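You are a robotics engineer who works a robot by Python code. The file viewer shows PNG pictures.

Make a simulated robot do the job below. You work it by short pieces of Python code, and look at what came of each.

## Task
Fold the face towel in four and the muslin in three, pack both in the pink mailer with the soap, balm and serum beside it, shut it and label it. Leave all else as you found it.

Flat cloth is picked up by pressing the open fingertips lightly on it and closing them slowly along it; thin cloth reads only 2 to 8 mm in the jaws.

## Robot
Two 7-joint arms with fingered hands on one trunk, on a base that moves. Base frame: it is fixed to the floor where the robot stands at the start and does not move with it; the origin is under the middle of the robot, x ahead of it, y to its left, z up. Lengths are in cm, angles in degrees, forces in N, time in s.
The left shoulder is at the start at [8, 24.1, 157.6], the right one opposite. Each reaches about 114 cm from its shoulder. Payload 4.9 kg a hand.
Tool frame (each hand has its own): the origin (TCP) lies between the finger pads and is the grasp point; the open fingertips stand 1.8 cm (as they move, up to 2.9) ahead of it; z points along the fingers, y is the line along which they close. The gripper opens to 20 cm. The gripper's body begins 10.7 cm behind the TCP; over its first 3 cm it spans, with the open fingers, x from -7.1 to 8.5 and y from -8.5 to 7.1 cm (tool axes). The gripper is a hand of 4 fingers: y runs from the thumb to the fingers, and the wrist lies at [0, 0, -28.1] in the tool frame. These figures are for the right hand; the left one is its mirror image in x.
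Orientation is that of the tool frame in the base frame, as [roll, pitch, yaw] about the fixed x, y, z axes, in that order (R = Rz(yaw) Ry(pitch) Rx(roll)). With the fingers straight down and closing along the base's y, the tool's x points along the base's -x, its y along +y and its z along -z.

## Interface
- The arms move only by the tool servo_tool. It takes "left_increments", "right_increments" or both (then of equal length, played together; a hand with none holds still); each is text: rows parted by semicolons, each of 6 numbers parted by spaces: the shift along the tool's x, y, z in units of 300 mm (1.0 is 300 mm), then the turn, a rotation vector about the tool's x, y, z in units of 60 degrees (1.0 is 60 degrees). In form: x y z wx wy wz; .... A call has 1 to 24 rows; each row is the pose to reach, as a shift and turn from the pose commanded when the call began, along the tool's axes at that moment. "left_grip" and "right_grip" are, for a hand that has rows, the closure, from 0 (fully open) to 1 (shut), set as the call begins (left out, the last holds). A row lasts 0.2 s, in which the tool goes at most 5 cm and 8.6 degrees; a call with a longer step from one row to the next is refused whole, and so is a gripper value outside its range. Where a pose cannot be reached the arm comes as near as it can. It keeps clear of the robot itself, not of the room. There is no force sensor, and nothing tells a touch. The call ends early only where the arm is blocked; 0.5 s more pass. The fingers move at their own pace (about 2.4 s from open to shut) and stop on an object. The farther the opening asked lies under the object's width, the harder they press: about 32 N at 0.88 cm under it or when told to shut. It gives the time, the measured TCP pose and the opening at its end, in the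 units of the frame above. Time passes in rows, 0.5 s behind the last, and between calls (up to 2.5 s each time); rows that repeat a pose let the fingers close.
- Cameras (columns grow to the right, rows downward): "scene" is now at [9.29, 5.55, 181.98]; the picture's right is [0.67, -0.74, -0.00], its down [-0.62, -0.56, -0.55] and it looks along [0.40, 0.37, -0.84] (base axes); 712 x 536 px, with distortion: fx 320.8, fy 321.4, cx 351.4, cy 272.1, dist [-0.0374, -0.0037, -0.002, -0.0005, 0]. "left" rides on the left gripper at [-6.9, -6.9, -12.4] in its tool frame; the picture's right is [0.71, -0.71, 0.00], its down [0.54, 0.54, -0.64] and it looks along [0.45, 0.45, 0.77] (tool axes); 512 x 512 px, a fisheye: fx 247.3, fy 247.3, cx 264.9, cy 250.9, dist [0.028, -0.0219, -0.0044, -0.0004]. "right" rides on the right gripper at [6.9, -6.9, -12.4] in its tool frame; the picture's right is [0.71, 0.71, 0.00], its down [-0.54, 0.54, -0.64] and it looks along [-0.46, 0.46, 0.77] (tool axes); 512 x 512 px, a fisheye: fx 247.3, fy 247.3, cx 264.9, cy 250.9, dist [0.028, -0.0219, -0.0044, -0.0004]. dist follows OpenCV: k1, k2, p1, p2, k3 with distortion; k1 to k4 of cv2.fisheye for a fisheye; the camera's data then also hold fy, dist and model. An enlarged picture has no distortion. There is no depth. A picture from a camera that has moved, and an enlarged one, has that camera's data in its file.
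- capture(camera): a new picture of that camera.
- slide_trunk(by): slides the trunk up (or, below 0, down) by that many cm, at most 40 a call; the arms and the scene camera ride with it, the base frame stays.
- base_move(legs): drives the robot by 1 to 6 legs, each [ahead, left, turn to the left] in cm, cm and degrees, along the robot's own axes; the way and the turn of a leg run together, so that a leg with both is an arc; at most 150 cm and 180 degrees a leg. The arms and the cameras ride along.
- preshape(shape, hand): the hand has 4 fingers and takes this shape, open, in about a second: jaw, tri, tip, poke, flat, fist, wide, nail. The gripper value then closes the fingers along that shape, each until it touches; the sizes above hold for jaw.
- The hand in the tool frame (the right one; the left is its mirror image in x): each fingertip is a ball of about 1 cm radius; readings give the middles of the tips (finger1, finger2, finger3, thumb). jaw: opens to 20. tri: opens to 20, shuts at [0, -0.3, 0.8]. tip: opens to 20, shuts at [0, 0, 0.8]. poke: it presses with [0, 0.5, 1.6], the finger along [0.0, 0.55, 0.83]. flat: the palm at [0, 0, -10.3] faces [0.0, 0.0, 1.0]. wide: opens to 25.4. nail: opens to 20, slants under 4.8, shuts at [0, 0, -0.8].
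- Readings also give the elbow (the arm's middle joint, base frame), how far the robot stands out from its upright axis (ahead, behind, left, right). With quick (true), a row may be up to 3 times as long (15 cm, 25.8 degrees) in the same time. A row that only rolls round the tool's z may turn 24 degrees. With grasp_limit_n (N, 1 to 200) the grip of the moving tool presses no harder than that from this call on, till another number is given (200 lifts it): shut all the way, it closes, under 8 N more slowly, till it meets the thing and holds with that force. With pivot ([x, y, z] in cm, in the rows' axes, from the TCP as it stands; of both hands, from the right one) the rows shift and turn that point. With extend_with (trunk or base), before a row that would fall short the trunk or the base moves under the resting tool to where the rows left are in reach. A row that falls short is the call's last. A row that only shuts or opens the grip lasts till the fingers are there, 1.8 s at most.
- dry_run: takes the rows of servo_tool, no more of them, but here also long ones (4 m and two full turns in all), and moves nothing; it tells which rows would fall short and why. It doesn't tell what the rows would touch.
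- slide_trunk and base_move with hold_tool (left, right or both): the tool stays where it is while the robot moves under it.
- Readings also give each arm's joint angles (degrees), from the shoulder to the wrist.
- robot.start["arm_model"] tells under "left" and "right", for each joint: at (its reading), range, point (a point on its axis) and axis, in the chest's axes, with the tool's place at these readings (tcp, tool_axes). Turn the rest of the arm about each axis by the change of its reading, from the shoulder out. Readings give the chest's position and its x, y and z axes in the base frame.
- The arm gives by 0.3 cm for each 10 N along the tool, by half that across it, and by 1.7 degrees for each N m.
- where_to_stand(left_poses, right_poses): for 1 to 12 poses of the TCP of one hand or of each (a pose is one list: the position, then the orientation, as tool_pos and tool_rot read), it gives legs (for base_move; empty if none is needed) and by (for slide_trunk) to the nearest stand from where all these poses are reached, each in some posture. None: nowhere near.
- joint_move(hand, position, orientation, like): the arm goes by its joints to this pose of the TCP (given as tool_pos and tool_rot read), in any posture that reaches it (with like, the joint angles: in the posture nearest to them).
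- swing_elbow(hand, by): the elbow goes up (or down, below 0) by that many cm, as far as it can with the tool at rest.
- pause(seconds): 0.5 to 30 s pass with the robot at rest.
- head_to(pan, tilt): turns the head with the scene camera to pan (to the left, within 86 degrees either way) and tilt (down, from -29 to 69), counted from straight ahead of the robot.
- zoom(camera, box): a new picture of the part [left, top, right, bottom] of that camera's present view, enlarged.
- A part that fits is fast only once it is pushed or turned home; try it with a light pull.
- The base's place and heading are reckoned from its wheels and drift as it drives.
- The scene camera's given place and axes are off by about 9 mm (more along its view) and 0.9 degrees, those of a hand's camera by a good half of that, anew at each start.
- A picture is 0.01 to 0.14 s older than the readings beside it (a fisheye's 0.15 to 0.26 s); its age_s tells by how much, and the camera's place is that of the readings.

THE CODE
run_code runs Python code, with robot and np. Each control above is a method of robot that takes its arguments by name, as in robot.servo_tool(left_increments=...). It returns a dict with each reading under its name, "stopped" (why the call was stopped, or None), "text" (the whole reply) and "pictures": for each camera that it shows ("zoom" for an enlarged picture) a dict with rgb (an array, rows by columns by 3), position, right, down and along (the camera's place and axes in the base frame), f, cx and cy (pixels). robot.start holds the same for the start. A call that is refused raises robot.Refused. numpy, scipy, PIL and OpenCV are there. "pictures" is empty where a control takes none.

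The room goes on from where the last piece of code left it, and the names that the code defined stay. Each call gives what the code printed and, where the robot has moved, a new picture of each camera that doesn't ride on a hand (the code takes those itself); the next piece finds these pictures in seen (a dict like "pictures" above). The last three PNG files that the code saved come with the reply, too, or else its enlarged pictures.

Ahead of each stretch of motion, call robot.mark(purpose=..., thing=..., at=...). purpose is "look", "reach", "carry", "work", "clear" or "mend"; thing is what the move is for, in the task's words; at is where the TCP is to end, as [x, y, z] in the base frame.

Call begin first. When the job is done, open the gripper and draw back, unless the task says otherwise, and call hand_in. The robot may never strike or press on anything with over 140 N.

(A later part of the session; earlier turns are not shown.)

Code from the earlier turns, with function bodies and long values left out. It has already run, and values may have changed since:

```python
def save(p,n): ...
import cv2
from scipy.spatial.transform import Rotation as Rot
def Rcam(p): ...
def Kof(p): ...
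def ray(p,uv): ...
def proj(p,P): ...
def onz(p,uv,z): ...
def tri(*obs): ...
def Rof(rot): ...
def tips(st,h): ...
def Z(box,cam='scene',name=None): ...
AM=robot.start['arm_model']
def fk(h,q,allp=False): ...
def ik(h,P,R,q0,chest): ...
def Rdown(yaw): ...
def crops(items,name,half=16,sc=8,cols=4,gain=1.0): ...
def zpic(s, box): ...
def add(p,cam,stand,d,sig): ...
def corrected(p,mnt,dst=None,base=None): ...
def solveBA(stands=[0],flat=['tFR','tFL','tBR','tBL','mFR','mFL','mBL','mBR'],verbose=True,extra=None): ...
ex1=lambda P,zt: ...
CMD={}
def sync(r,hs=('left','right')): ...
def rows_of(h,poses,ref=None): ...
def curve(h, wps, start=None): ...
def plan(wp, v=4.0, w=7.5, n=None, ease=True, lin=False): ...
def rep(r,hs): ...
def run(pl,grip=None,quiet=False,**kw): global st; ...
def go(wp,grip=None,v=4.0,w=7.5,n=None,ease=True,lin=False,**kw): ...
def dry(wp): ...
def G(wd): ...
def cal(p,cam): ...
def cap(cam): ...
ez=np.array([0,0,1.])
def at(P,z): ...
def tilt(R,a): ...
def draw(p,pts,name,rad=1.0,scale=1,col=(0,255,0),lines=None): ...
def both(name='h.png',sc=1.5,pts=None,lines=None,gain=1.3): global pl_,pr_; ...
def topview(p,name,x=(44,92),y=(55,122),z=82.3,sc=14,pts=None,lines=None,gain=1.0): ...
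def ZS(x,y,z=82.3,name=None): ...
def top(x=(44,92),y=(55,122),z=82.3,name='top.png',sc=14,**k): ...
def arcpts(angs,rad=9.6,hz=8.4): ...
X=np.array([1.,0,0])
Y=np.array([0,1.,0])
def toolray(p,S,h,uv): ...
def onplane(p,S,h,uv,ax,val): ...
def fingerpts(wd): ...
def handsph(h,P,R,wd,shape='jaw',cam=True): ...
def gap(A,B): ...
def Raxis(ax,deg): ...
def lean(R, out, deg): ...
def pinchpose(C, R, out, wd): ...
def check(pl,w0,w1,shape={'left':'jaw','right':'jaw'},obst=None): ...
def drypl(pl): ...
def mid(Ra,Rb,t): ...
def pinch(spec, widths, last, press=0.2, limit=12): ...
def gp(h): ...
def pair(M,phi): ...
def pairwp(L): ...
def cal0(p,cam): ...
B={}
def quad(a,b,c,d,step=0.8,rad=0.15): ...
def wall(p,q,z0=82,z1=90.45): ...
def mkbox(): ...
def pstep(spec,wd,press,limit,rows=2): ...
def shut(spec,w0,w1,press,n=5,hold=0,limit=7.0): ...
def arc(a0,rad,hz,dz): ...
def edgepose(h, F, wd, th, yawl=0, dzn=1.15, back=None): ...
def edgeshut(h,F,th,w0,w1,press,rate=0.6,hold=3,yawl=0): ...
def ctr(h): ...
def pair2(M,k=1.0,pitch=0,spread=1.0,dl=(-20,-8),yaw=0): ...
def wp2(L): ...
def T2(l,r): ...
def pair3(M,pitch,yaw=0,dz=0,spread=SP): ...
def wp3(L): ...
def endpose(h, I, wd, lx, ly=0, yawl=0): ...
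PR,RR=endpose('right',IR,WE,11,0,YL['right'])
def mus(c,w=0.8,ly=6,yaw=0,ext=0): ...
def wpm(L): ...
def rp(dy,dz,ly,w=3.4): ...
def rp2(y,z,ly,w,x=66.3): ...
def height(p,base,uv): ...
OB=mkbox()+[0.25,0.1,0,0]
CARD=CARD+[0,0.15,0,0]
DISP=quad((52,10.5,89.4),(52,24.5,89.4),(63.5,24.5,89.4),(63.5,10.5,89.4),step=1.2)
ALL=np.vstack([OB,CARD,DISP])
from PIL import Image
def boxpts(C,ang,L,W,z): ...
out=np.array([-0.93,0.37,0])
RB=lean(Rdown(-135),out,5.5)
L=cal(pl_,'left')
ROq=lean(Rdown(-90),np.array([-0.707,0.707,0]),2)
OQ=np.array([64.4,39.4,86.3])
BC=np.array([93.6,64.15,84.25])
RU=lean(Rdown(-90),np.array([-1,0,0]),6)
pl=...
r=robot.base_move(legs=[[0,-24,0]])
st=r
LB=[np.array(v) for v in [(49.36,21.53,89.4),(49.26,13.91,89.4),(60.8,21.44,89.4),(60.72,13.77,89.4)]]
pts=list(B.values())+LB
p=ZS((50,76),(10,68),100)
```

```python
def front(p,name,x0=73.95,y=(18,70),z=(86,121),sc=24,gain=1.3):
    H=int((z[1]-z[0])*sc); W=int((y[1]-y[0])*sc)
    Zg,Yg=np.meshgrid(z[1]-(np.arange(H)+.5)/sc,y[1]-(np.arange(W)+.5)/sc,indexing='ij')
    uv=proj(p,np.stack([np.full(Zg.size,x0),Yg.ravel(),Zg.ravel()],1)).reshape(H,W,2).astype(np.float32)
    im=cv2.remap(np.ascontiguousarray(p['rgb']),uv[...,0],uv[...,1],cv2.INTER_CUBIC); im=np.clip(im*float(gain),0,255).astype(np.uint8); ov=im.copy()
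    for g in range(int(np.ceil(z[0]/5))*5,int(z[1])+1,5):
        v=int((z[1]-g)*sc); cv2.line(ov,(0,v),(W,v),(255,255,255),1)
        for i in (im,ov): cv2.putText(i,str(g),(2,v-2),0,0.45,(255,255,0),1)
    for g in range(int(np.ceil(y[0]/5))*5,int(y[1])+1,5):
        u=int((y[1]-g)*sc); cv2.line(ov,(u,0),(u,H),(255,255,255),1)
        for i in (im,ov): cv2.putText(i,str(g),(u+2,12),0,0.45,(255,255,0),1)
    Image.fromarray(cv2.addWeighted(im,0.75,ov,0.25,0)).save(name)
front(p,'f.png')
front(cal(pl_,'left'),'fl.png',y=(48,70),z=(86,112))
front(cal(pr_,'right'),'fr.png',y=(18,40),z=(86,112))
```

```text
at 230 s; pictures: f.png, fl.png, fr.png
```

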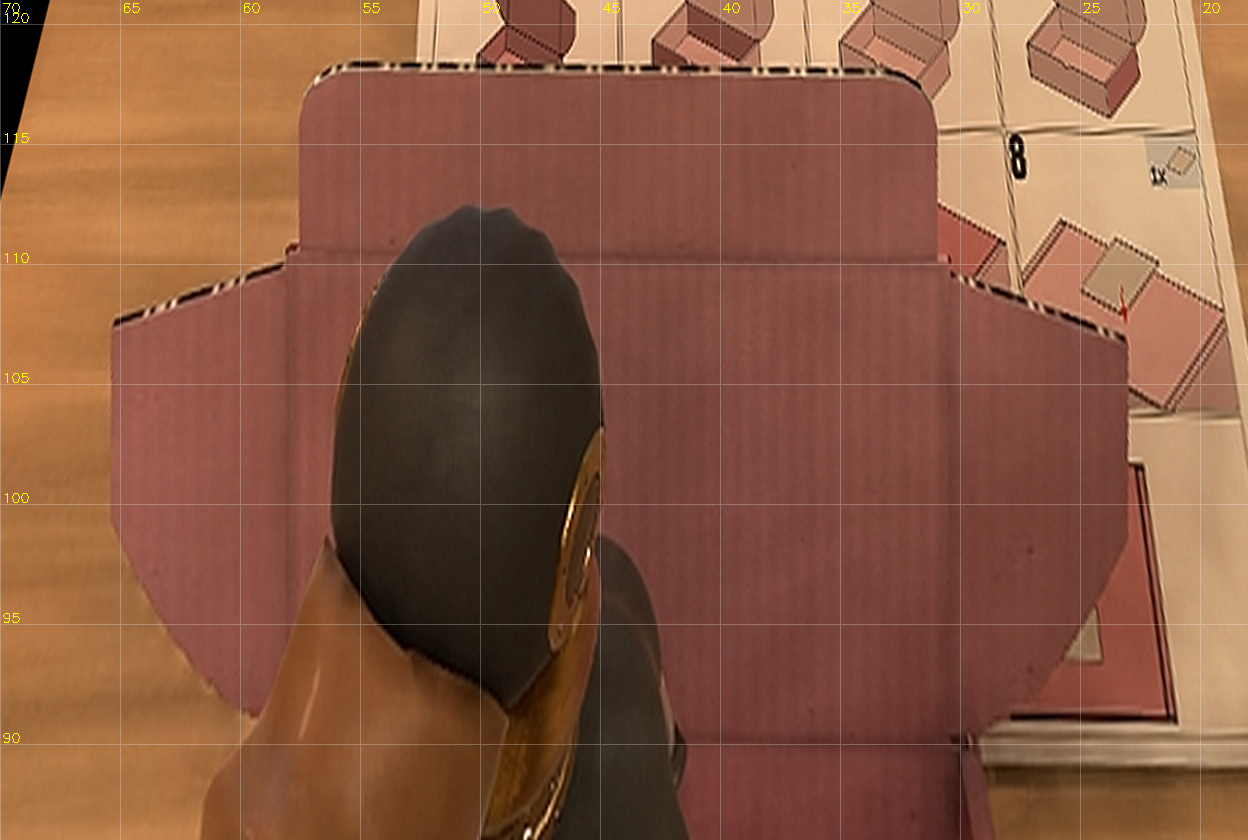

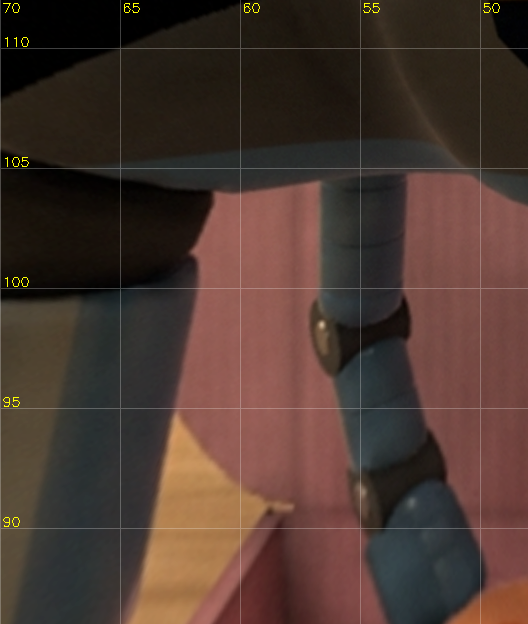

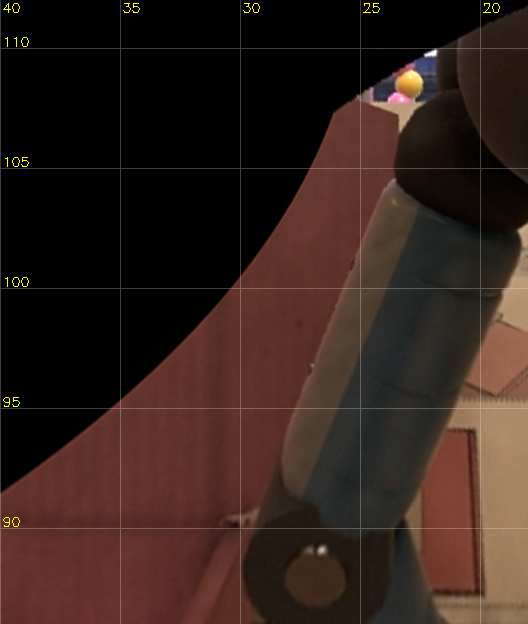

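```python
print(AM['left']['range'],AM['right']['range'])
SG={'left':1,'right':-1}
def Rcam(h,wv,cd):
    z=-np.array(wv,float); z/=np.linalg.norm(z); c=np.array(cd,float); c-=z*(c@z); c/=np.linalg.norm(c); t=np.cross(z,c)
    # right: c=(x-y)/s2, t=z x c=(x+y)/s2 ; left: c=(-x-y)/s2, t=(x-y)/s2
    if h=='right': x=(c+t)/2**.5; y=(t-c)/2**.5
    else: x=(t-c)/2**.5; y=(-c-t)/2**.5
    return np.c_[x,y,z]
print(np.round(Rcam('left',ez,-X)-Rdown(-135),3).max(),np.round(Rcam('right',ez,-X)-Rdown(-45),3).max())
CR={'left':np.array([74.3,57.95,0]),'right':np.array([73.9,30.4,0])}
yawB=np.degrees(np.arctan2(-(CR['left']-CR['right'])[0],(CR['left']-CR['right'])[1])); print('box yaw',yawB)
UB=(CR['left']-CR['right'])/np.linalg.norm(CR['left']-CR['right']); VB=np.cross(ez,UB); print(UB,VB)
def hdir(h,a): a=np.radians(a); return SG[h]*UB*np.cos(a)+VB*np.sin(a)
def Rw(h,az,psi,cam='below'):
    wv=hdir(h,az)*np.cos(np.radians(psi))+ez*np.sin(np.radians(psi))
    return Rcam(h,wv,{'below':-ez,'top':ez,'outer':hdir(h,az-90),'inner':hdir(h,az+90)}[cam])
def wingpose(h,th,az,d=5.3,z=103.5,psi=35,cam='below',off=0):
    R=Rw(h,az,psi,cam); M=CR[h]+d*hdir(h,th)+z*ez+off*hdir(h,az+90); return (M-0.8*R[:,2],R)
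ch=np.array(st['chest position'])
for cam in ('below','outer','top'):
  for h in ('left','right'):
    q=np.array(st[h+'_joint angles'])
    if h=='right': q=np.array(st['left_joint angles'])*np.array([-1,1,-1,1,-1,1,-1])
    for th,az in ((0,12),(50,55),(100,90)):
        P,R=wingpose(h,th,az,cam=cam); q,e=ik(h,P,R,q,ch); print(cam,h,th,np.round(q),round(e,2))
```

```text
[[-107.0, 107.0], [-66.0, 124.0], [-147.0, 147.0], [2.0, 147.0], [-164.0, 164.0], [-115.0, 115.0], [-172.0, 172.0]] [[-107.0, 107.0], [-66.0, 124.0], [-147.0, 147.0], [2.0, 147.0], [-164.0, 164.0], [-115.0, 115.0], [-172.0, 172.0]]
-0.0 -0.0
box yaw -0.8318221993697261
[0.01 1.   0.  ] [-1.    0.01  0.  ]
below left 0 [  17.    7.    5.   98.   57. -107. -129.] 0.0
below left 50 [  24.  -21.   -7.  124.   42.  -70. -101.] 0.0
below left 100 [ 55. -47. -39. 128.   6. -41. -87.] 0.0
below right 0 [ -90.  -25.   91.  100.   77.  -83. -118.] 0.0
below right 50 [-47. -33.  37. 125.  38. -46. -69.] 0.0
below right 100 [-30. -27.   1. 128. -29. -55.  -8.] 0.0
outer left 0 [-104.  -66.   60.  112.   80.  -32. -172.] 8.23
outer left 50 [ -65.  -41.   45.  124.   36.  -38. -145.] 0.0
outer left 100 [-47. -28.  13. 128. -28. -57. -92.] 0.0
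outer right 0 [   1.    5.   22.  100.   55. -107.  141.] 0.0
outer right 50 [ 17. -22.  -3. 125.  41. -67. 172.] 0.0
outer right 100 [ 63. -54. -40. 128.  10. -40. 172.] 0.0
top left 0 [  11.    7.   12.   98.   56. -108.   51.] 0.0
top left 50 [ 18. -21.  -3. 124.  42. -69.  80.] 0.0
top left 100 [ 52. -46. -38. 128.   4. -41.  97.] 0.0
top right 0 [   4.    5.   19.  100.   55. -107.   52.] 0.0
top right 50 [ 12. -22.   0. 125.  41. -66.  84.] 0.0
top right 100 [ 52. -47. -39. 128.   1. -39. 100.] 0.0
at 230 s; pictures: none, as the robot has not moved
```

```python
L=cal(pl_,'left'); Rr=cal(pr_,'right')
print('FR',tri((p,np.array([893,792])/2),(L,np.array([70,136])/1.5)))
print('FL',onz(L,np.array([662,119])/1.5,90.5))
print('notch',tri((p,np.array([579,793])/2),(L,np.array([375,66])/1.5)))
BX={'H':np.r_[(CR['left']+CR['right'])[:2]/2,90.5],'U':UB.copy(),'V':VB.copy()}
WO=np.array([(0,0.3),(1.5,0.7),(3.2,1.9),(5.2,4.5),(7.35,8.5),(7.35,16.6),(0,19.3)])  # (depth, along lid)
def lidf(al):
    a=np.radians(al); e=BX['V']*np.cos(a)+ez*np.sin(a); n=BX['V']*np.sin(a)-ez*np.cos(a); return e,n   # along lid, inner normal
def boxmodel(al=90,thL=0,thR=0,be=0,parts='wlfL R',step=0.6):
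    H,U,V=BX['H'],BX['U'],BX['V']; e,n=lidf(al); S=[]
    if 'w' in parts:
        for s in (1,-1):
            for o in (14.1,14.7): S.append(quad(H+s*o*U,H+s*o*U+20.3*V,H+s*o*U+20.3*V-8.4*ez,H+s*o*U-8.4*ez,step))
        for v in (0,20.3): S.append(quad(H+14.7*U+v*V,H-14.7*U+v*V,H-14.7*U+v*V-8.4*ez,H+14.7*U+v*V-8.4*ez,step))
    if 'l' in parts: S.append(quad(H+13.8*U,H-13.8*U,H-13.8*U+19.9*e,H+13.8*U+19.9*e,step))
    if 'f' in parts:
        b=np.radians(be); f=e*np.cos(b)+n*np.sin(b); K=H+19.9*e; S.append(quad(K+13.3*U,K-13.3*U,K-13.3*U+7.75*f,K+13.3*U+7.75*f,step))
    for s,th,k in ((1,thL,'L'),(-1,thR,'R')):
        if k not in parts: continue
        t=np.radians(th); w=s*U*np.cos(t)+n*np.sin(t)
        for dpt in np.linspace(0.3,7.35,13):
            lo=np.interp(dpt,WO[:5,0],WO[:5,1]); hi=19.3-2.7*dpt/7.35
            a=np.arange(lo,hi,step).tolist()+[hi]; S.append(np.array([np.r_[H+s*13.78*U+dpt*w+x*e,0.15] for x in a]))
    return np.vstack(S)
OB=boxmodel(); ALL=np.vstack([OB,CARD,DISP])
def outline(al=90,thL=0,thR=0,be=0):
    H,U,V=BX['H'],BX['U'],BX['V']; e,n=lidf(al); b=np.radians(be); f=e*np.cos(b)+n*np.sin(b); K=H+19.9*e
    Ls=[[H+14.7*U,H+14.7*U+20.3*V,H-14.7*U+20.3*V,H-14.7*U,H+14.7*U],[H+13.78*U,K+13.78*U,K-13.78*U,H-13.78*U],[K+13.3*U,K+13.3*U+7.75*f,K-13.3*U+7.75*f,K-13.3*U]]
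    for s,th in ((1,thL),(-1,thR)):
        t=np.radians(th); w=s*U*np.cos(t)+n*np.sin(t); Ls.append([H+s*13.78*U+d*w+x*e for d,x in WO])
    return Ls
Image.fromarray(draw(p,[],None,scale=2,lines=outline())).save('z.png')
both('h.png',lines=outline())
BP=np.array([66.4,48.3,86.55])
def pre(h,back=4.6): 
    P,R=wingpose(h,0,15,psi=33); return (P+back*hdir(h,5),R)
PR,RR=pre('right'); R0=CMD['right'][1]
pl=plan({'left':[(np.array([65.8,48.2,91.5]),RB),(BP,RB)],'right':[(np.array([67,13.5,100.]),mid(R0,RR,.5)),(PR,RR)]})
check(pl,{'left':4.6,'right':7.8},{'left':4.6,'right':3.6},obst=ALL)
for h in pl: print(h,[float(round(gap(handsph(h,P,R,{'left':4.6,'right':5}[h]),ALL),1)) for P,R in pl[h]])
print(gap(handsph('left',BP,RB,6),ALL),PR,np.degrees(Rot.from_matrix(RR@R0.T).magnitude()))
drypl(pl)
```

```text
Traceback (most recent call last):
  File "code108", line 1, in <module>
    L=cal(pl_,'left'); Rr=cal(pr_,'right')
  File "code13", line 64, in cal
    def cal(p,cam): return corrected(p,MNT[cam])
                           ~~~~~~~~~^^^^^^^^^^^^
  File "code12", line 20, in corrected
    R=Rcam(p); pos=np.array(p['position'],float)+R.T@mnt[:3]; R=Rot.from_rotvec(np.radians(mnt[3:])).as_matrix()@R
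TypeError: Rcam() missing 2 required positional arguments: 'wv' and 'cd'
at 230 s; pictures: none, as the robot has not moved
```

```python
Rhand=Rcam
def Rcam(p):
    R=np.array([p['right'],p['down'],p['along']],float)
    u,s,vt=np.linalg.svd(R); return u@vt
def Rw(h,az,psi,cam='below'):
    wv=hdir(h,az)*np.cos(np.radians(psi))+ez*np.sin(np.radians(psi))
    return Rhand(h,wv,{'below':-ez,'top':ez,'outer':hdir(h,az-90),'inner':hdir(h,az+90)}[cam])
L=cal(pl_,'left'); Rr=cal(pr_,'right')
print('FR',tri((p,np.array([893,792])/2),(L,np.array([70,136])/1.5)))
print('FL',onz(L,np.array([662,119])/1.5,90.5))
print('notch',tri((p,np.array([579,793])/2),(L,np.array([375,66])/1.5)))
BX={'H':np.r_[(CR['left']+CR['right'])[:2]/2,90.5],'U':UB.copy(),'V':VB.copy()}
WO=np.array([(0,0.3),(1.5,0.7),(3.2,1.9),(5.2,4.5),(7.35,8.5),(7.35,16.6),(0,19.3)])  # (depth, along lid)
def lidf(al):
    a=np.radians(al); e=BX['V']*np.cos(a)+ez*np.sin(a); n=BX['V']*np.sin(a)-ez*np.cos(a); return e,n   # along lid, inner normal
def boxmodel(al=90,thL=0,thR=0,be=0,parts='wlfLR',step=0.6):
    H,U,V=BX['H'],BX['U'],BX['V']; e,n=lidf(al); S=[]
    if 'w' in parts:
        for s in (1,-1):
            for o in (14.1,14.7): S.append(quad(H+s*o*U,H+s*o*U+20.3*V,H+s*o*U+20.3*V-8.4*ez,H+s*o*U-8.4*ez,step))
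        for v in (0,20.3): S.append(quad(H+14.7*U+v*V,H-14.7*U+v*V,H-14.7*U+v*V-8.4*ez,H+14.7*U+v*V-8.4*ez,step))
    if 'l' in parts: S.append(quad(H+13.8*U,H-13.8*U,H-13.8*U+19.9*e,H+13.8*U+19.9*e,step))
    if 'f' in parts:
        b=np.radians(be); f=e*np.cos(b)+n*np.sin(b); K=H+19.9*e; S.append(quad(K+13.3*U,K-13.3*U,K-13.3*U+7.75*f,K+13.3*U+7.75*f,step))
    for s,th,k in ((1,thL,'L'),(-1,thR,'R')):
        if k not in parts: continue
        t=np.radians(th); w=s*U*np.cos(t)+n*np.sin(t)
        for dpt in np.linspace(0.3,7.35,13):
            lo=np.interp(dpt,WO[:5,0],WO[:5,1]); hi=19.3-2.7*dpt/7.35
            a=np.arange(lo,hi,step).tolist()+[hi]; S.append(np.array([np.r_[H+s*13.78*U+dpt*w+x*e,0.15] for x in a]))
    return np.vstack(S)
OB=boxmodel(); ALL=np.vstack([OB,CARD,DISP])
def outline(al=90,thL=0,thR=0,be=0):
    H,U,V=BX['H'],BX['U'],BX['V']; e,n=lidf(al); b=np.radians(be); f=e*np.cos(b)+n*np.sin(b); K=H+19.9*e
    Ls=[[H+14.7*U,H+14.7*U+20.3*V,H-14.7*U+20.3*V,H-14.7*U,H+14.7*U],[H+13.78*U,K+13.78*U,K-13.78*U,H-13.78*U],[K+13.3*U,K+13.3*U+7.75*f,K-13.3*U+7.75*f,K-13.3*U]]
    for s,th in ((1,thL),(-1,thR)):
        t=np.radians(th); w=s*U*np.cos(t)+n*np.sin(t); Ls.append([H+s*13.78*U+d*w+x*e for d,x in WO])
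    return Ls
Image.fromarray(draw(p,[],None,scale=2,lines=outline())).save('z.png')
both('h.png',lines=outline())
BP=np.array([66.4,48.3,86.55])
def pre(h,back=4.6): 
    P,R=wingpose(h,0,15,psi=33); return (P+back*hdir(h,5),R)
PR,RR=pre('right'); R0=CMD['right'][1]
pl=plan({'left':[(np.array([65.8,48.2,91.5]),RB),(BP,RB)],'right':[(np.array([67,13.5,100.]),mid(R0,RR,.5)),(PR,RR)]})
check(pl,{'left':4.6,'right':7.8},{'left':4.6,'right':3.6},obst=ALL)
for h in pl: print(h,[float(round(gap(handsph(h,P,R,{'left':4.6,'right':5}[h]),ALL),1)) for P,R in pl[h]])
print(gap(handsph('left',BP,RB,6),ALL),PR,np.degrees(Rot.from_matrix(RR@R0.T).magnitude()))
drypl(pl)
```

```text
FR (array([53.34, 29.85, 91.02]), [0.04, 0.04])
FL [53.71 59.37 90.5 ]
notch (array([53.75, 45.29, 87.66]), [0.87, 0.87])
rows 20 hand gap min 17.4 at 0 lowest 84.3 obst 1.0 at 19
left [4.4, 4.2, 3.9, 3.6, 3.3, 3.1, 2.8, 2.6, 2.4, 2.3, 2.2, 2.1, 2.0, 1.9, 1.8, 1.8, 1.7, 1.7, 1.7, 1.7]
right [3.7, 3.9, 4.1, 4.5, 4.8, 5.2, 5.5, 5.9, 6.4, 7.0, 6.7, 6.2, 5.6, 4.9, 4.1, 3.2, 2.3, 1.7, 1.3, 1.2]
1.4782503389685655 [ 73.17  19.88 103.94] 124.20948695007938
every row is in reach
at 230 s; pictures: scene, z.png, h.png
```

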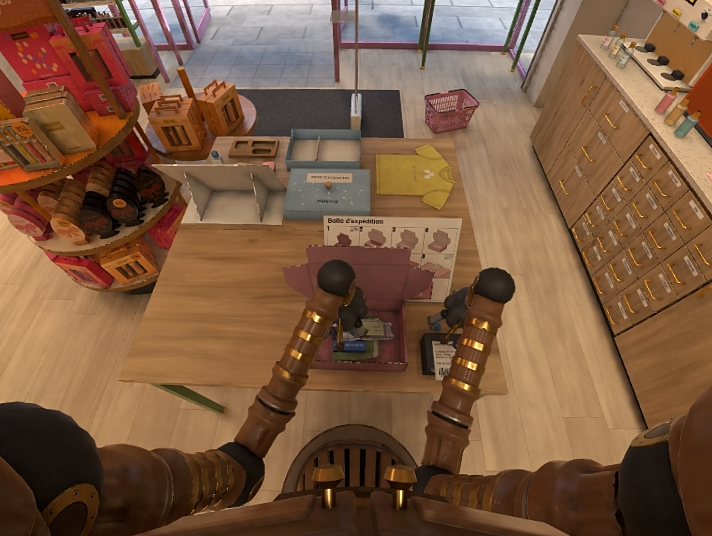

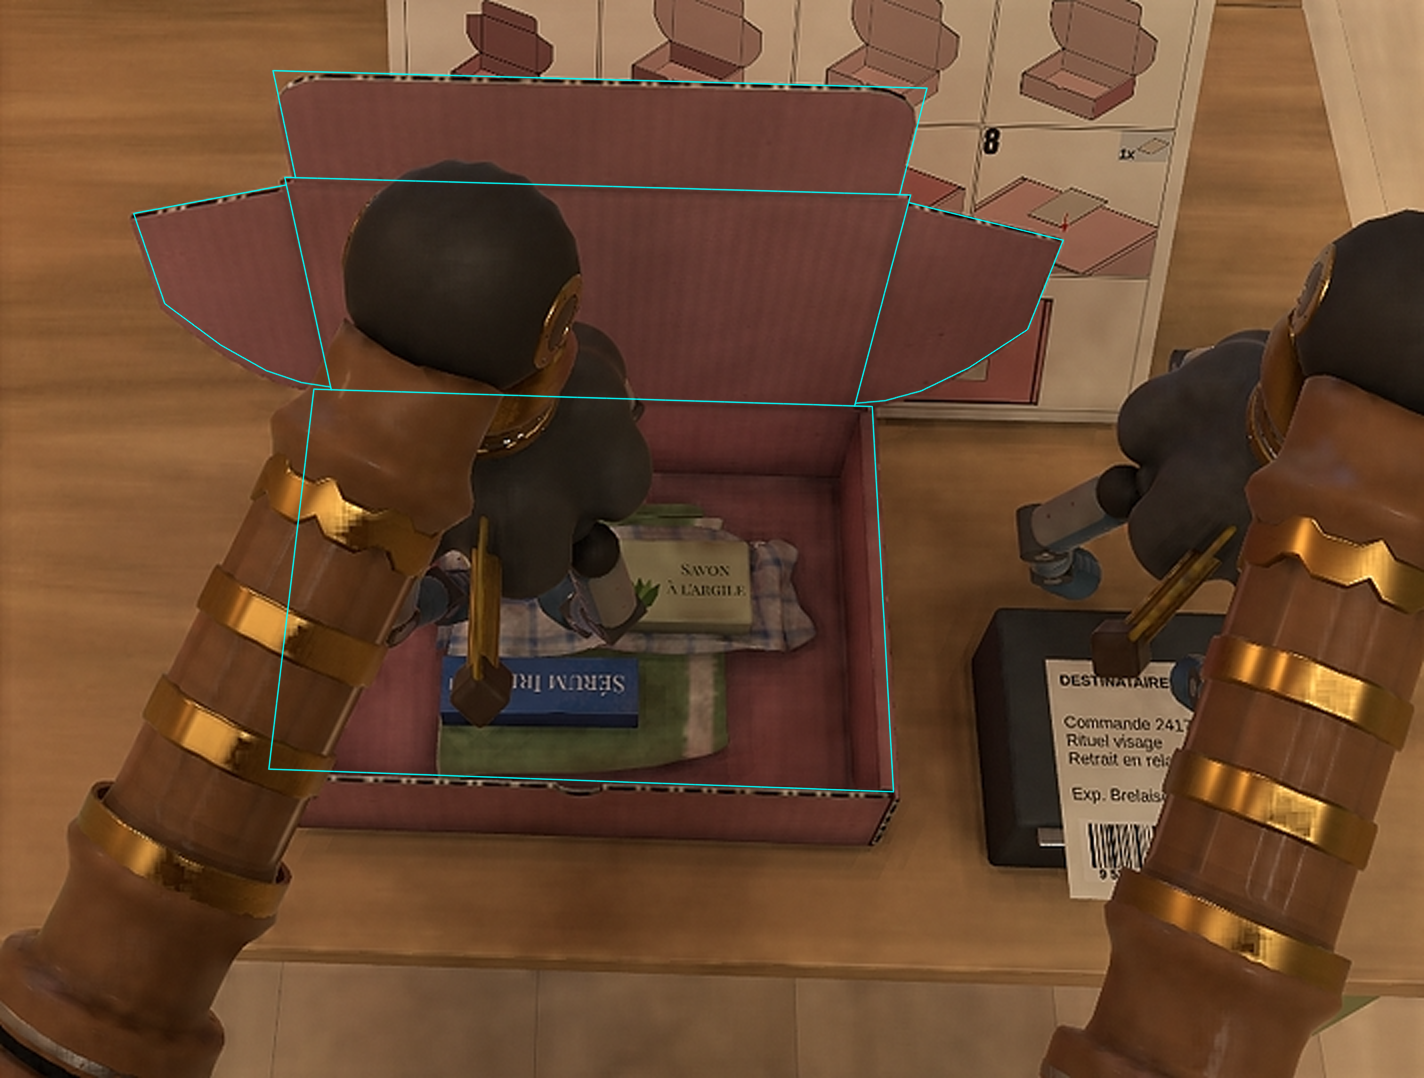

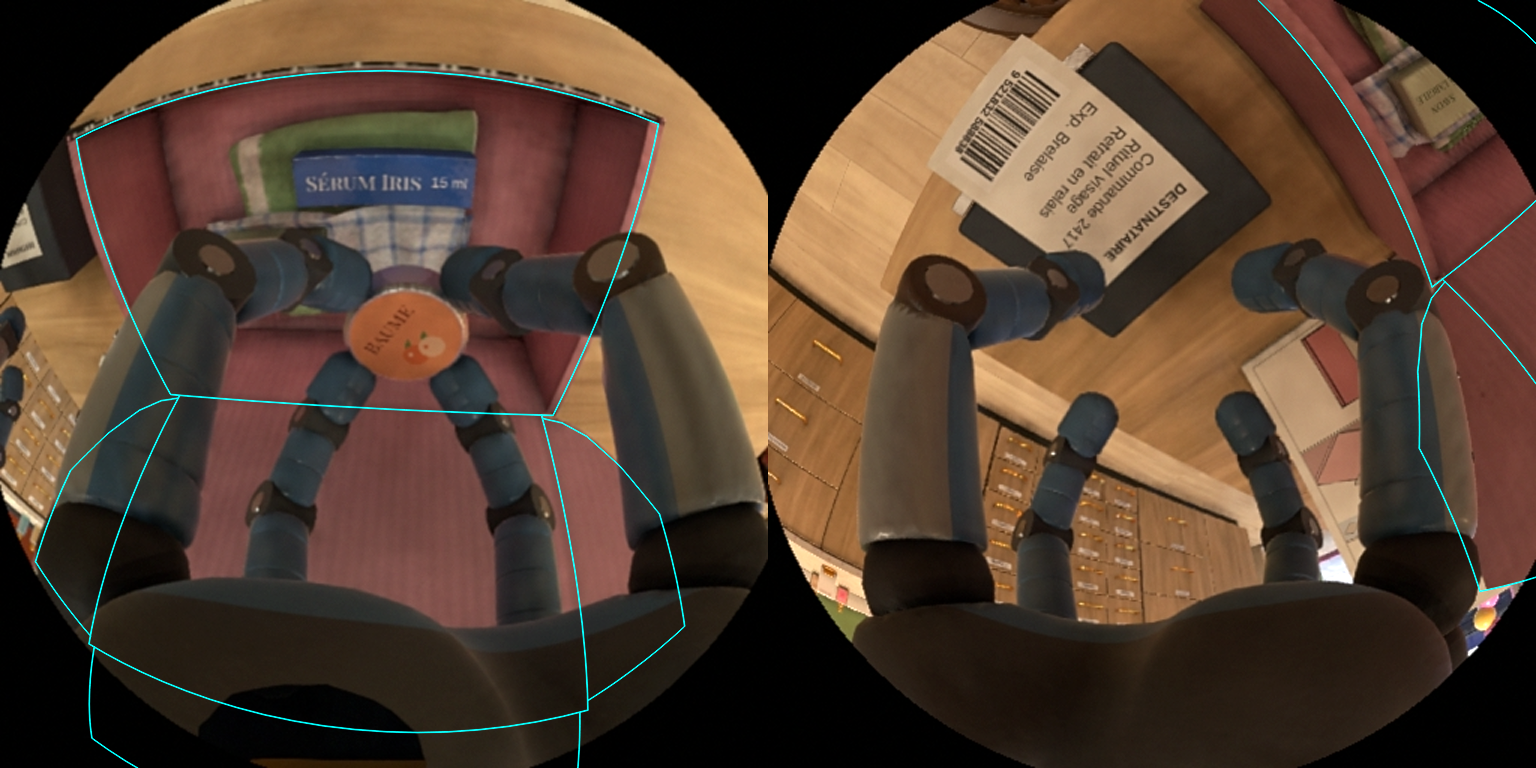

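```python
Rm=mid(R0,RR,.3); Pm=np.array([65.3,14.2,98.5])
pl=plan({'left':[(np.array([65.8,48.2,91.5]),RB),(BP,RB)],'right':[(np.array([64,15,97.]),mid(R0,RR,.15)),(Pm,Rm)]})
check(pl,{'left':4.6,'right':7.8},{'left':4.6,'right':3.6},obst=ALL)
robot.mark(purpose='carry',thing='balm',at=[float(x) for x in BP])
run(pl,grip={'right':G(3.6)})
robot.mark(purpose='clear',thing='balm',at=[float(x) for x in BP])
r=robot.servo_tool(left_increments='0 0 0 0 0 0',left_grip=G(5.9)); st=r; print(r['left_width'],r['left_fingertips'])
both('h.png')
PL,RL=pre('left')
wp={'left':[(BP+[-0.5,0,5],RB),(np.array([64,52,97.]),lean(RB,hdir('left',45),8)),(np.array([63.5,63,102.]),mid(RB,RL,.45)),(np.array([69,69.5,103.8]),mid(RB,RL,.85)),(PL,RL)],
    'right':[(Pm+[0.3,0,0.5],mid(Rm,RR,.08)),(Pm+[1.2,0,1.5],mid(Rm,RR,.25)),(np.array([69,15,102.]),mid(Rm,RR,.6)),(np.array([72,17.5,103.6]),mid(Rm,RR,.9)),(PR,RR)]}
pl=plan(wp); check(pl,{'left':5.9,'right':3.6},{'left':5.9,'right':3.6},obst=ALL)
for h in pl: print(h,[float(round(gap(handsph(h,P,R,{'left':5.9,'right':3.6}[h]),ALL),1)) for P,R in pl[h]])
drypl(pl)
```

```text
rows 6 hand gap min 17.5 at 0 lowest 84.3 obst 1.7 at 5
left [66.33 48.24 86.43] [175.0, -2.0, 45.2] err [-0.07 -0.06 -0.12] rot err [-0.08  0.16  0.11] w 4.63 q [-8.7, -0.6, -16.6, 98.6, -0.4, -92.6, -20.1]
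right [65.21 14.37 98.59] [155.8, 2.0, 122.0] err [-0.09  0.17  0.09] rot err [-0.35 -0.08 -0.19] w 3.61 q [64.6, -17.5, -35.7, 124.6, 10.6, -97.0, -61.0]
5.89 [[-3.93, -0.07, 0.86], [0.01, 3.99, 0.79], [4.04, -0.07, 0.86], [-0.03, -4.03, 0.92]]
rows 18 hand gap min 23.1 at 0 lowest 85.0 obst 1.0 at 17
left [1.5, 1.7, 2.2, 3.6, 4.6, 4.5, 4.5, 4.4, 4.3, 4.7, 4.8, 4.4, 3.7, 3.0, 2.0, 1.3, 1.7, 1.4]
right [6.0, 6.1, 6.4, 6.9, 7.4, 7.1, 6.7, 6.4, 6.1, 5.7, 5.2, 4.7, 4.1, 3.4, 2.6, 1.7, 1.1, 1.0]
every row is in reach
at 232 s; pictures: scene, h.png
```

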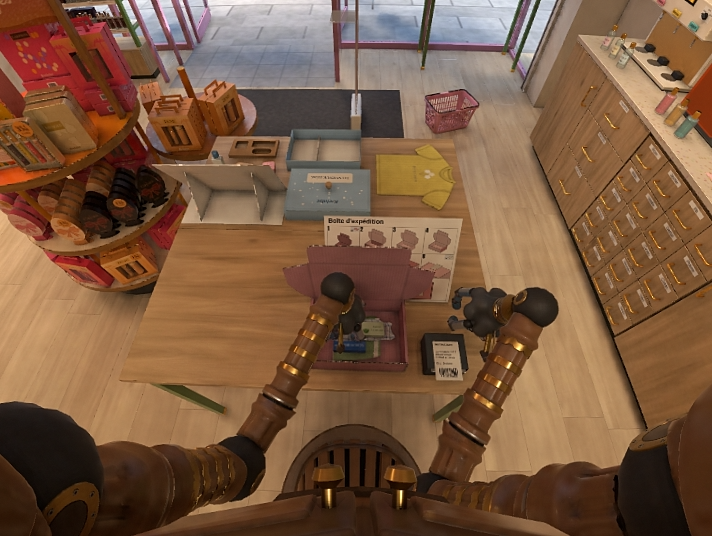

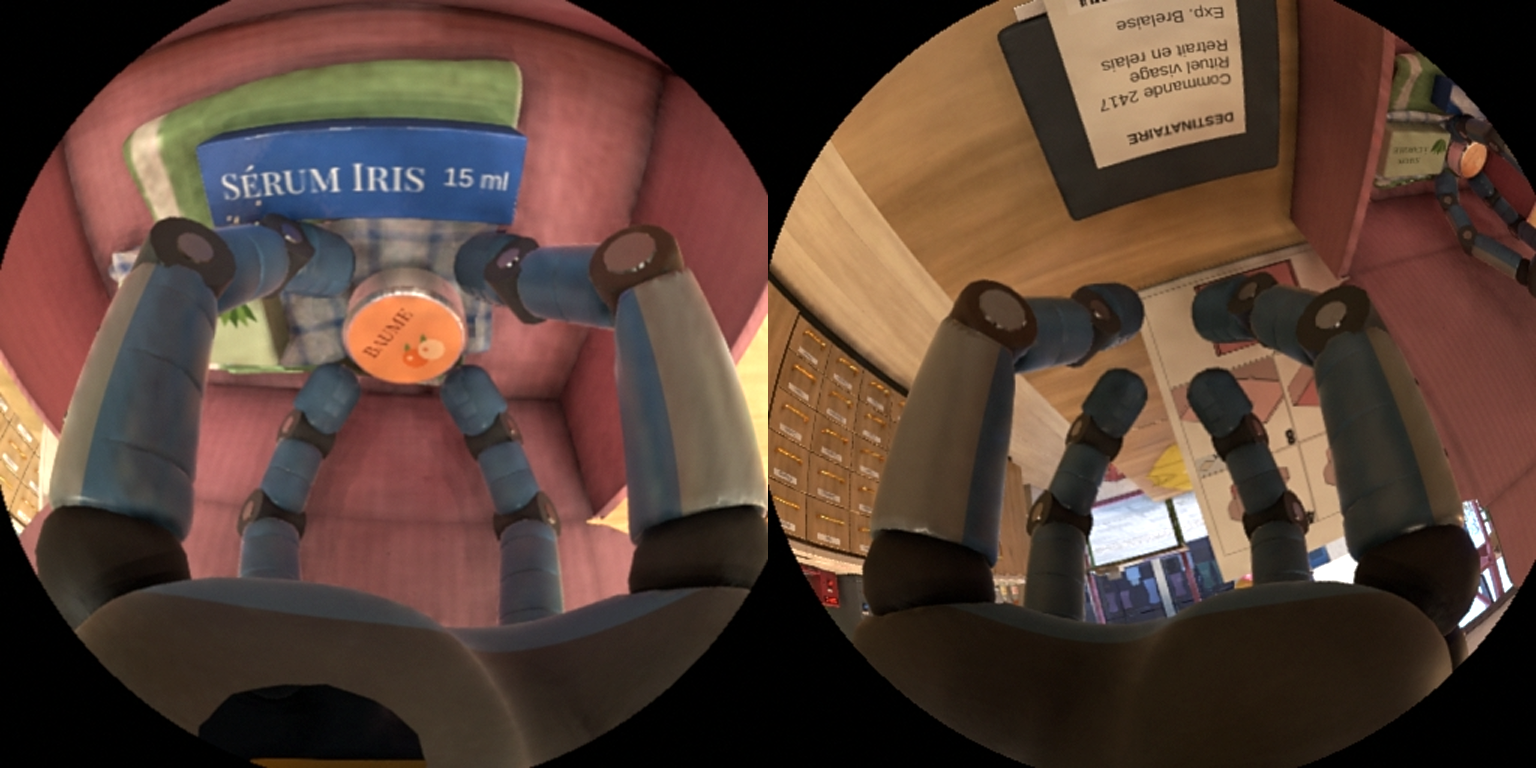

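```python
robot.mark(purpose='reach',thing='mailer side wings',at=[float(x) for x in PL])
run(pl)
both('h.png',lines=outline())
p=ZS((50,76),(18,70),100); Image.fromarray(draw(p,[],None,scale=2)).save('z.png')
print(st['left_elbow'],st['right_elbow'],st['chest position'])
```

```text
left [ 73.93  68.61 104.08] [132.6, -36.4, -14.6] err [0.05 0.12 0.14] rot err [ 0.02 -0.03 -0.17] w 5.81 q [8.8, 7.2, 19.8, 96.9, 57.0, -110.1, -131.6]
right [ 73.05  20.23 103.91] [132.4, 36.4, -167.2] err [-0.12  0.35 -0.03] rot err [0.14 0.   0.15] w 3.68 q [56.3, 5.5, -30.4, 99.2, 62.0, -105.2, -128.1]
[32.07, 71.44, 113.59] [29.17, 14.95, 113.59] [15.49, 44.41, 157.69]
at 236 s; pictures: scene, h.png, z.png
```

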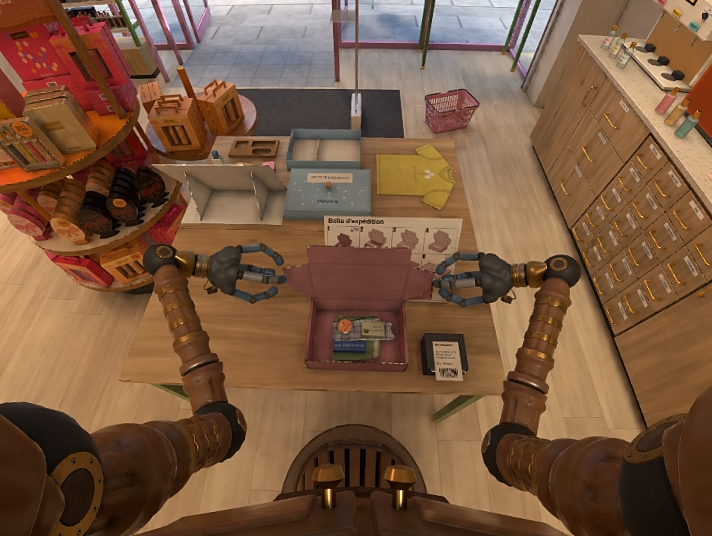

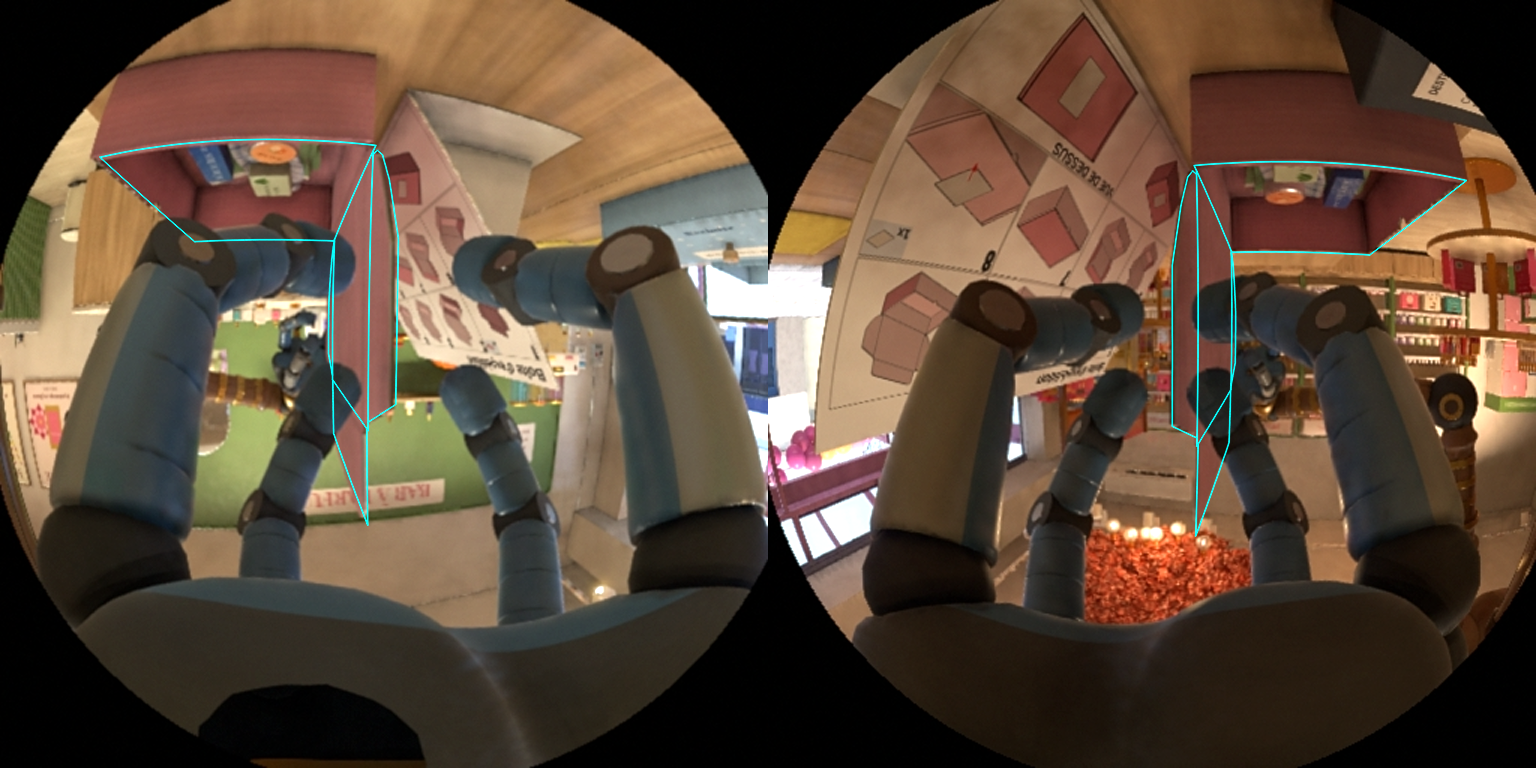

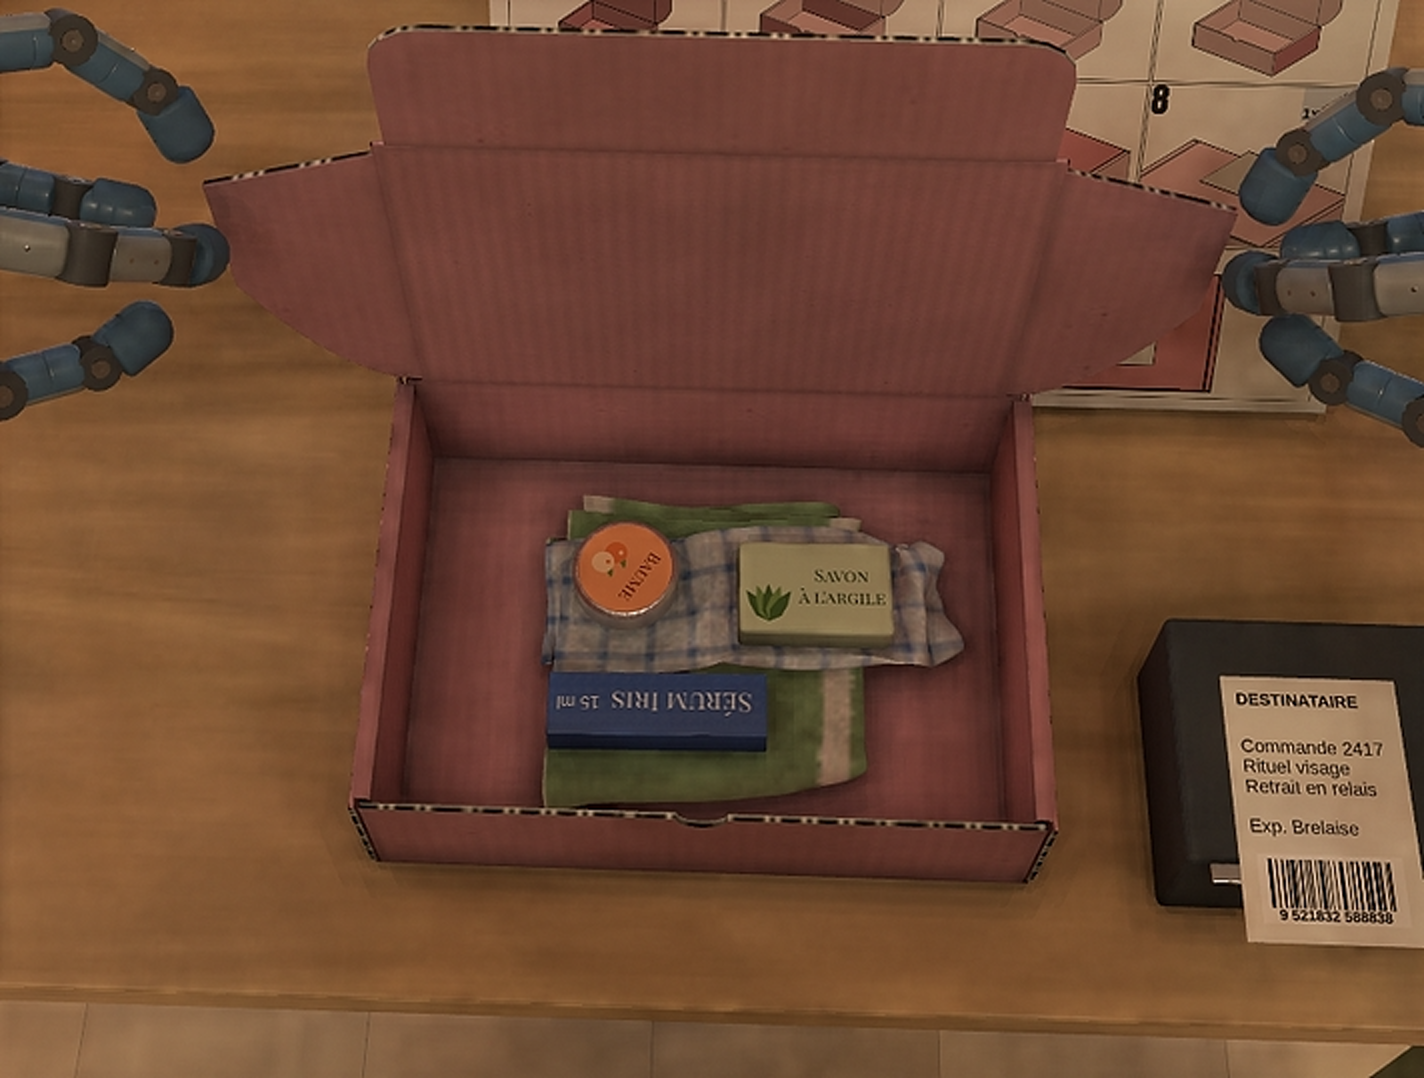

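```python
def plane(p,O,a,b,W,H,sc,gain=1.5):
    u,v=np.meshgrid((np.arange(int(W*sc))+.5)/sc,H-(np.arange(int(H*sc))+.5)/sc)
    P=O+u.reshape(-1,1)*a+v.reshape(-1,1)*b; uv=proj(p,P).reshape(*u.shape,2).astype(np.float32)
    return np.clip(cv2.remap(np.ascontiguousarray(p['rgb']),uv[...,0],uv[...,1],cv2.INTER_CUBIC)*float(gain),0,255).astype(np.uint8)
bb=np.array([14.6,0,26.7]); bb/=np.linalg.norm(bb)
z1=cal(Z([170,50,290,210],'right'),'right'); z2=cal(Z([240,80,340,220],'left'),'left')
O=np.array([78,54.7,82.])
Image.fromarray(plane(z1,O,-Y,bb,42,20,34)).save('c1.png'); Image.fromarray(plane(z2,O,-Y,bb,26,20,44)).save('c2.png')
```

```text
at 236 s; pictures: c1.png, c2.png
```

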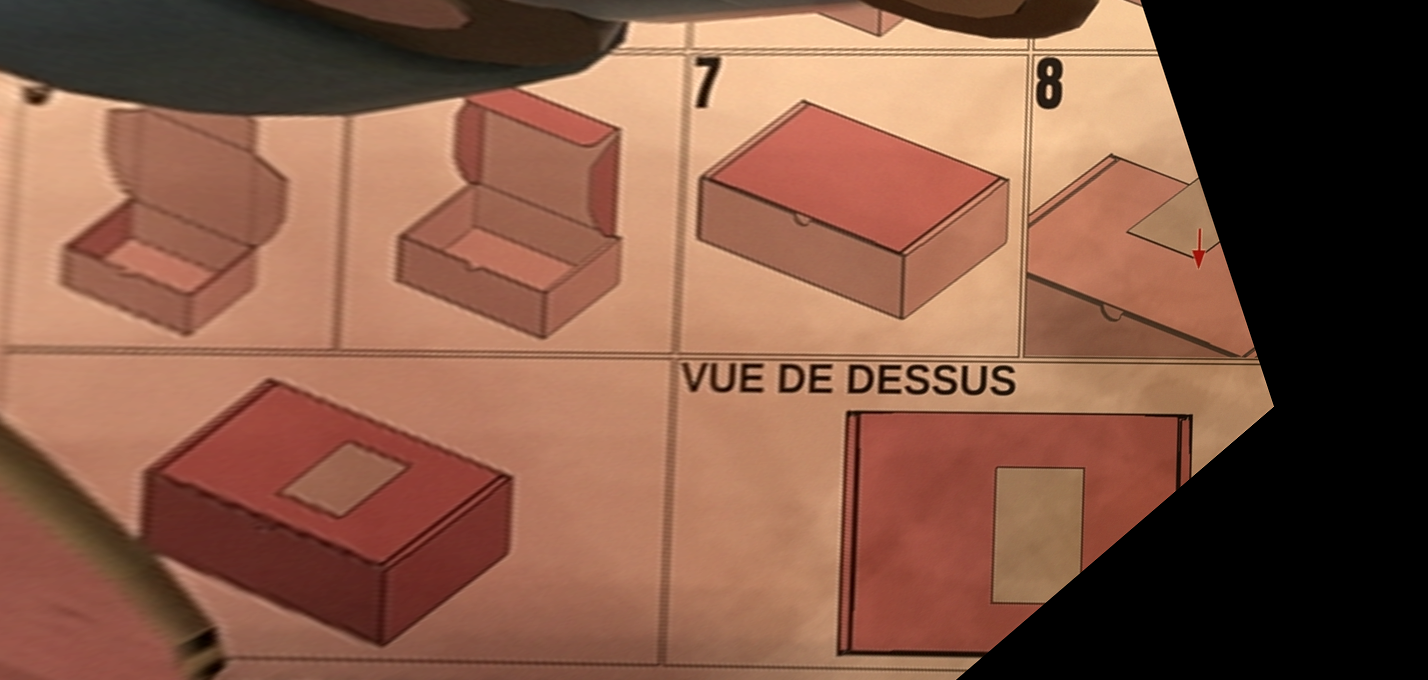

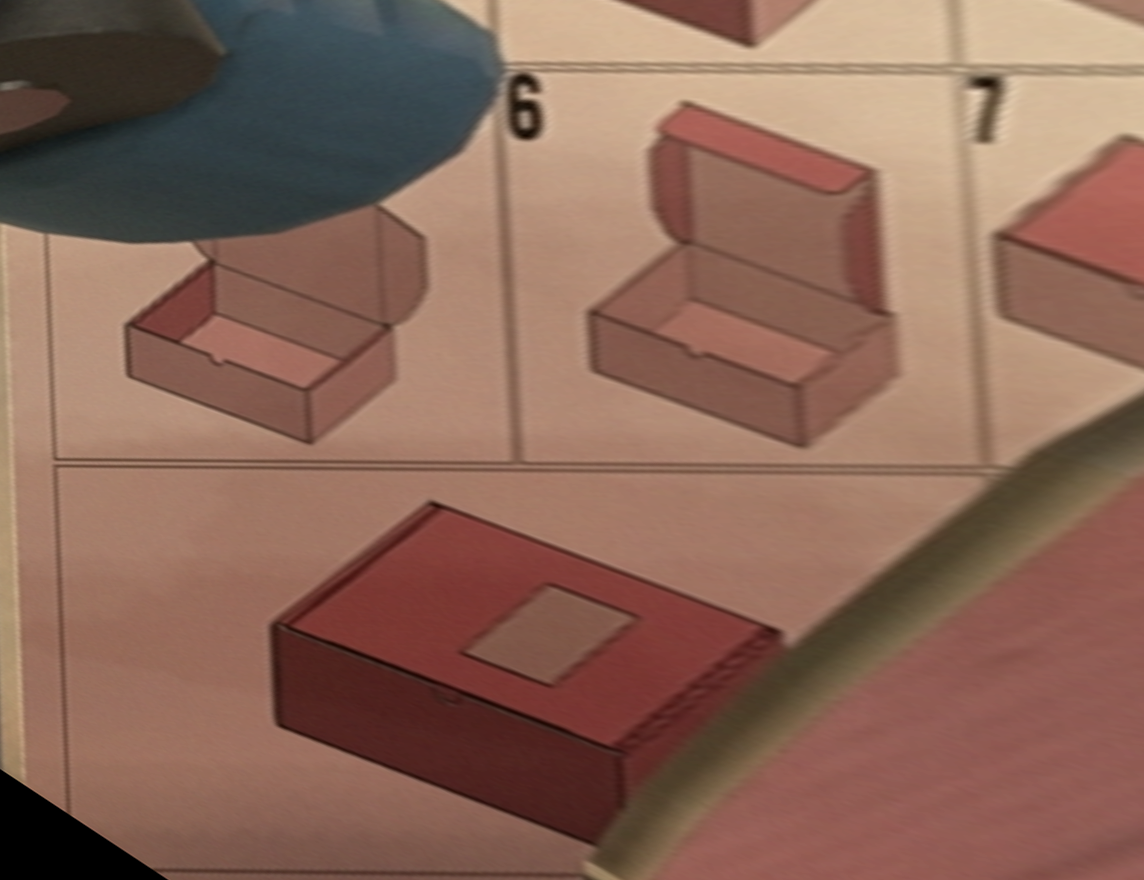

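```python
W={h:wingpose(h,0,15,psi=33) for h in ('left','right')}
W['right']=(W['right'][0]+[0.1,-0.25,0],W['right'][1])
robot.mark(purpose='reach',thing='mailer side wings',at=[float(x) for x in W['left'][0]])
go({h:[W[h]] for h in W},grip={'left':G(3.2),'right':G(3.2)},n=4)
r=robot.servo_tool(left_increments='0 0 0 0 0 0',right_increments='0 0 0 0 0 0',left_grip=1,right_grip=1,grasp_limit_n=10); st=r
rep(r,('left','right')); print(r['left_fingertips'],r['right_fingertips'])
both('h.png',lines=outline())
p=ZS((50,76),(18,70),100); Image.fromarray(draw(p,[],None,scale=2,lines=outline())).save('z.png')
```

```text
left [ 74.28  63.97 104.03] [132.6, -36.4, -14.5] err [0.07 0.07 0.09] rot err [ 0.02 -0.03 -0.07] w 3.23 q [5.5, 4.9, 17.4, 99.4, 57.5, -105.3, -128.1]
right [ 73.8   24.36 103.95] [132.4, 36.1, -167.3] err [0.06 0.15 0.01] rot err [0.07 0.29 0.05] w 3.28 q [53.6, 3.8, -31.8, 101.1, 60.8, -102.0, -125.7]
left [ 74.28  63.97 103.99] [132.6, -36.4, -14.5] err [0.07 0.07 0.05] rot err [ 0.02 -0.03 -0.07] w 1.04 q [5.5, 5.0, 17.4, 99.3, 57.5, -105.3, -128.1]
right [ 73.79  24.33 103.96] [132.4, 36.2, -167.3] err [0.05 0.12 0.02] rot err [0.09 0.2  0.05] w 0.86 q [53.6, 3.8, -31.8, 101.1, 60.8, -102.0, -125.7]
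[[-1.37, -0.01, 0.73], [-0.08, 1.8, 0.86], [1.13, 0.02, 0.83], [0.04, -1.63, 0.89]] [[1.32, -0.03, 0.97], [-0.04, 1.73, 0.84], [-1.22, 0.07, 0.92], [0.0, -1.64, 0.83]]
at 240 s; pictures: scene, h.png, z.png
```

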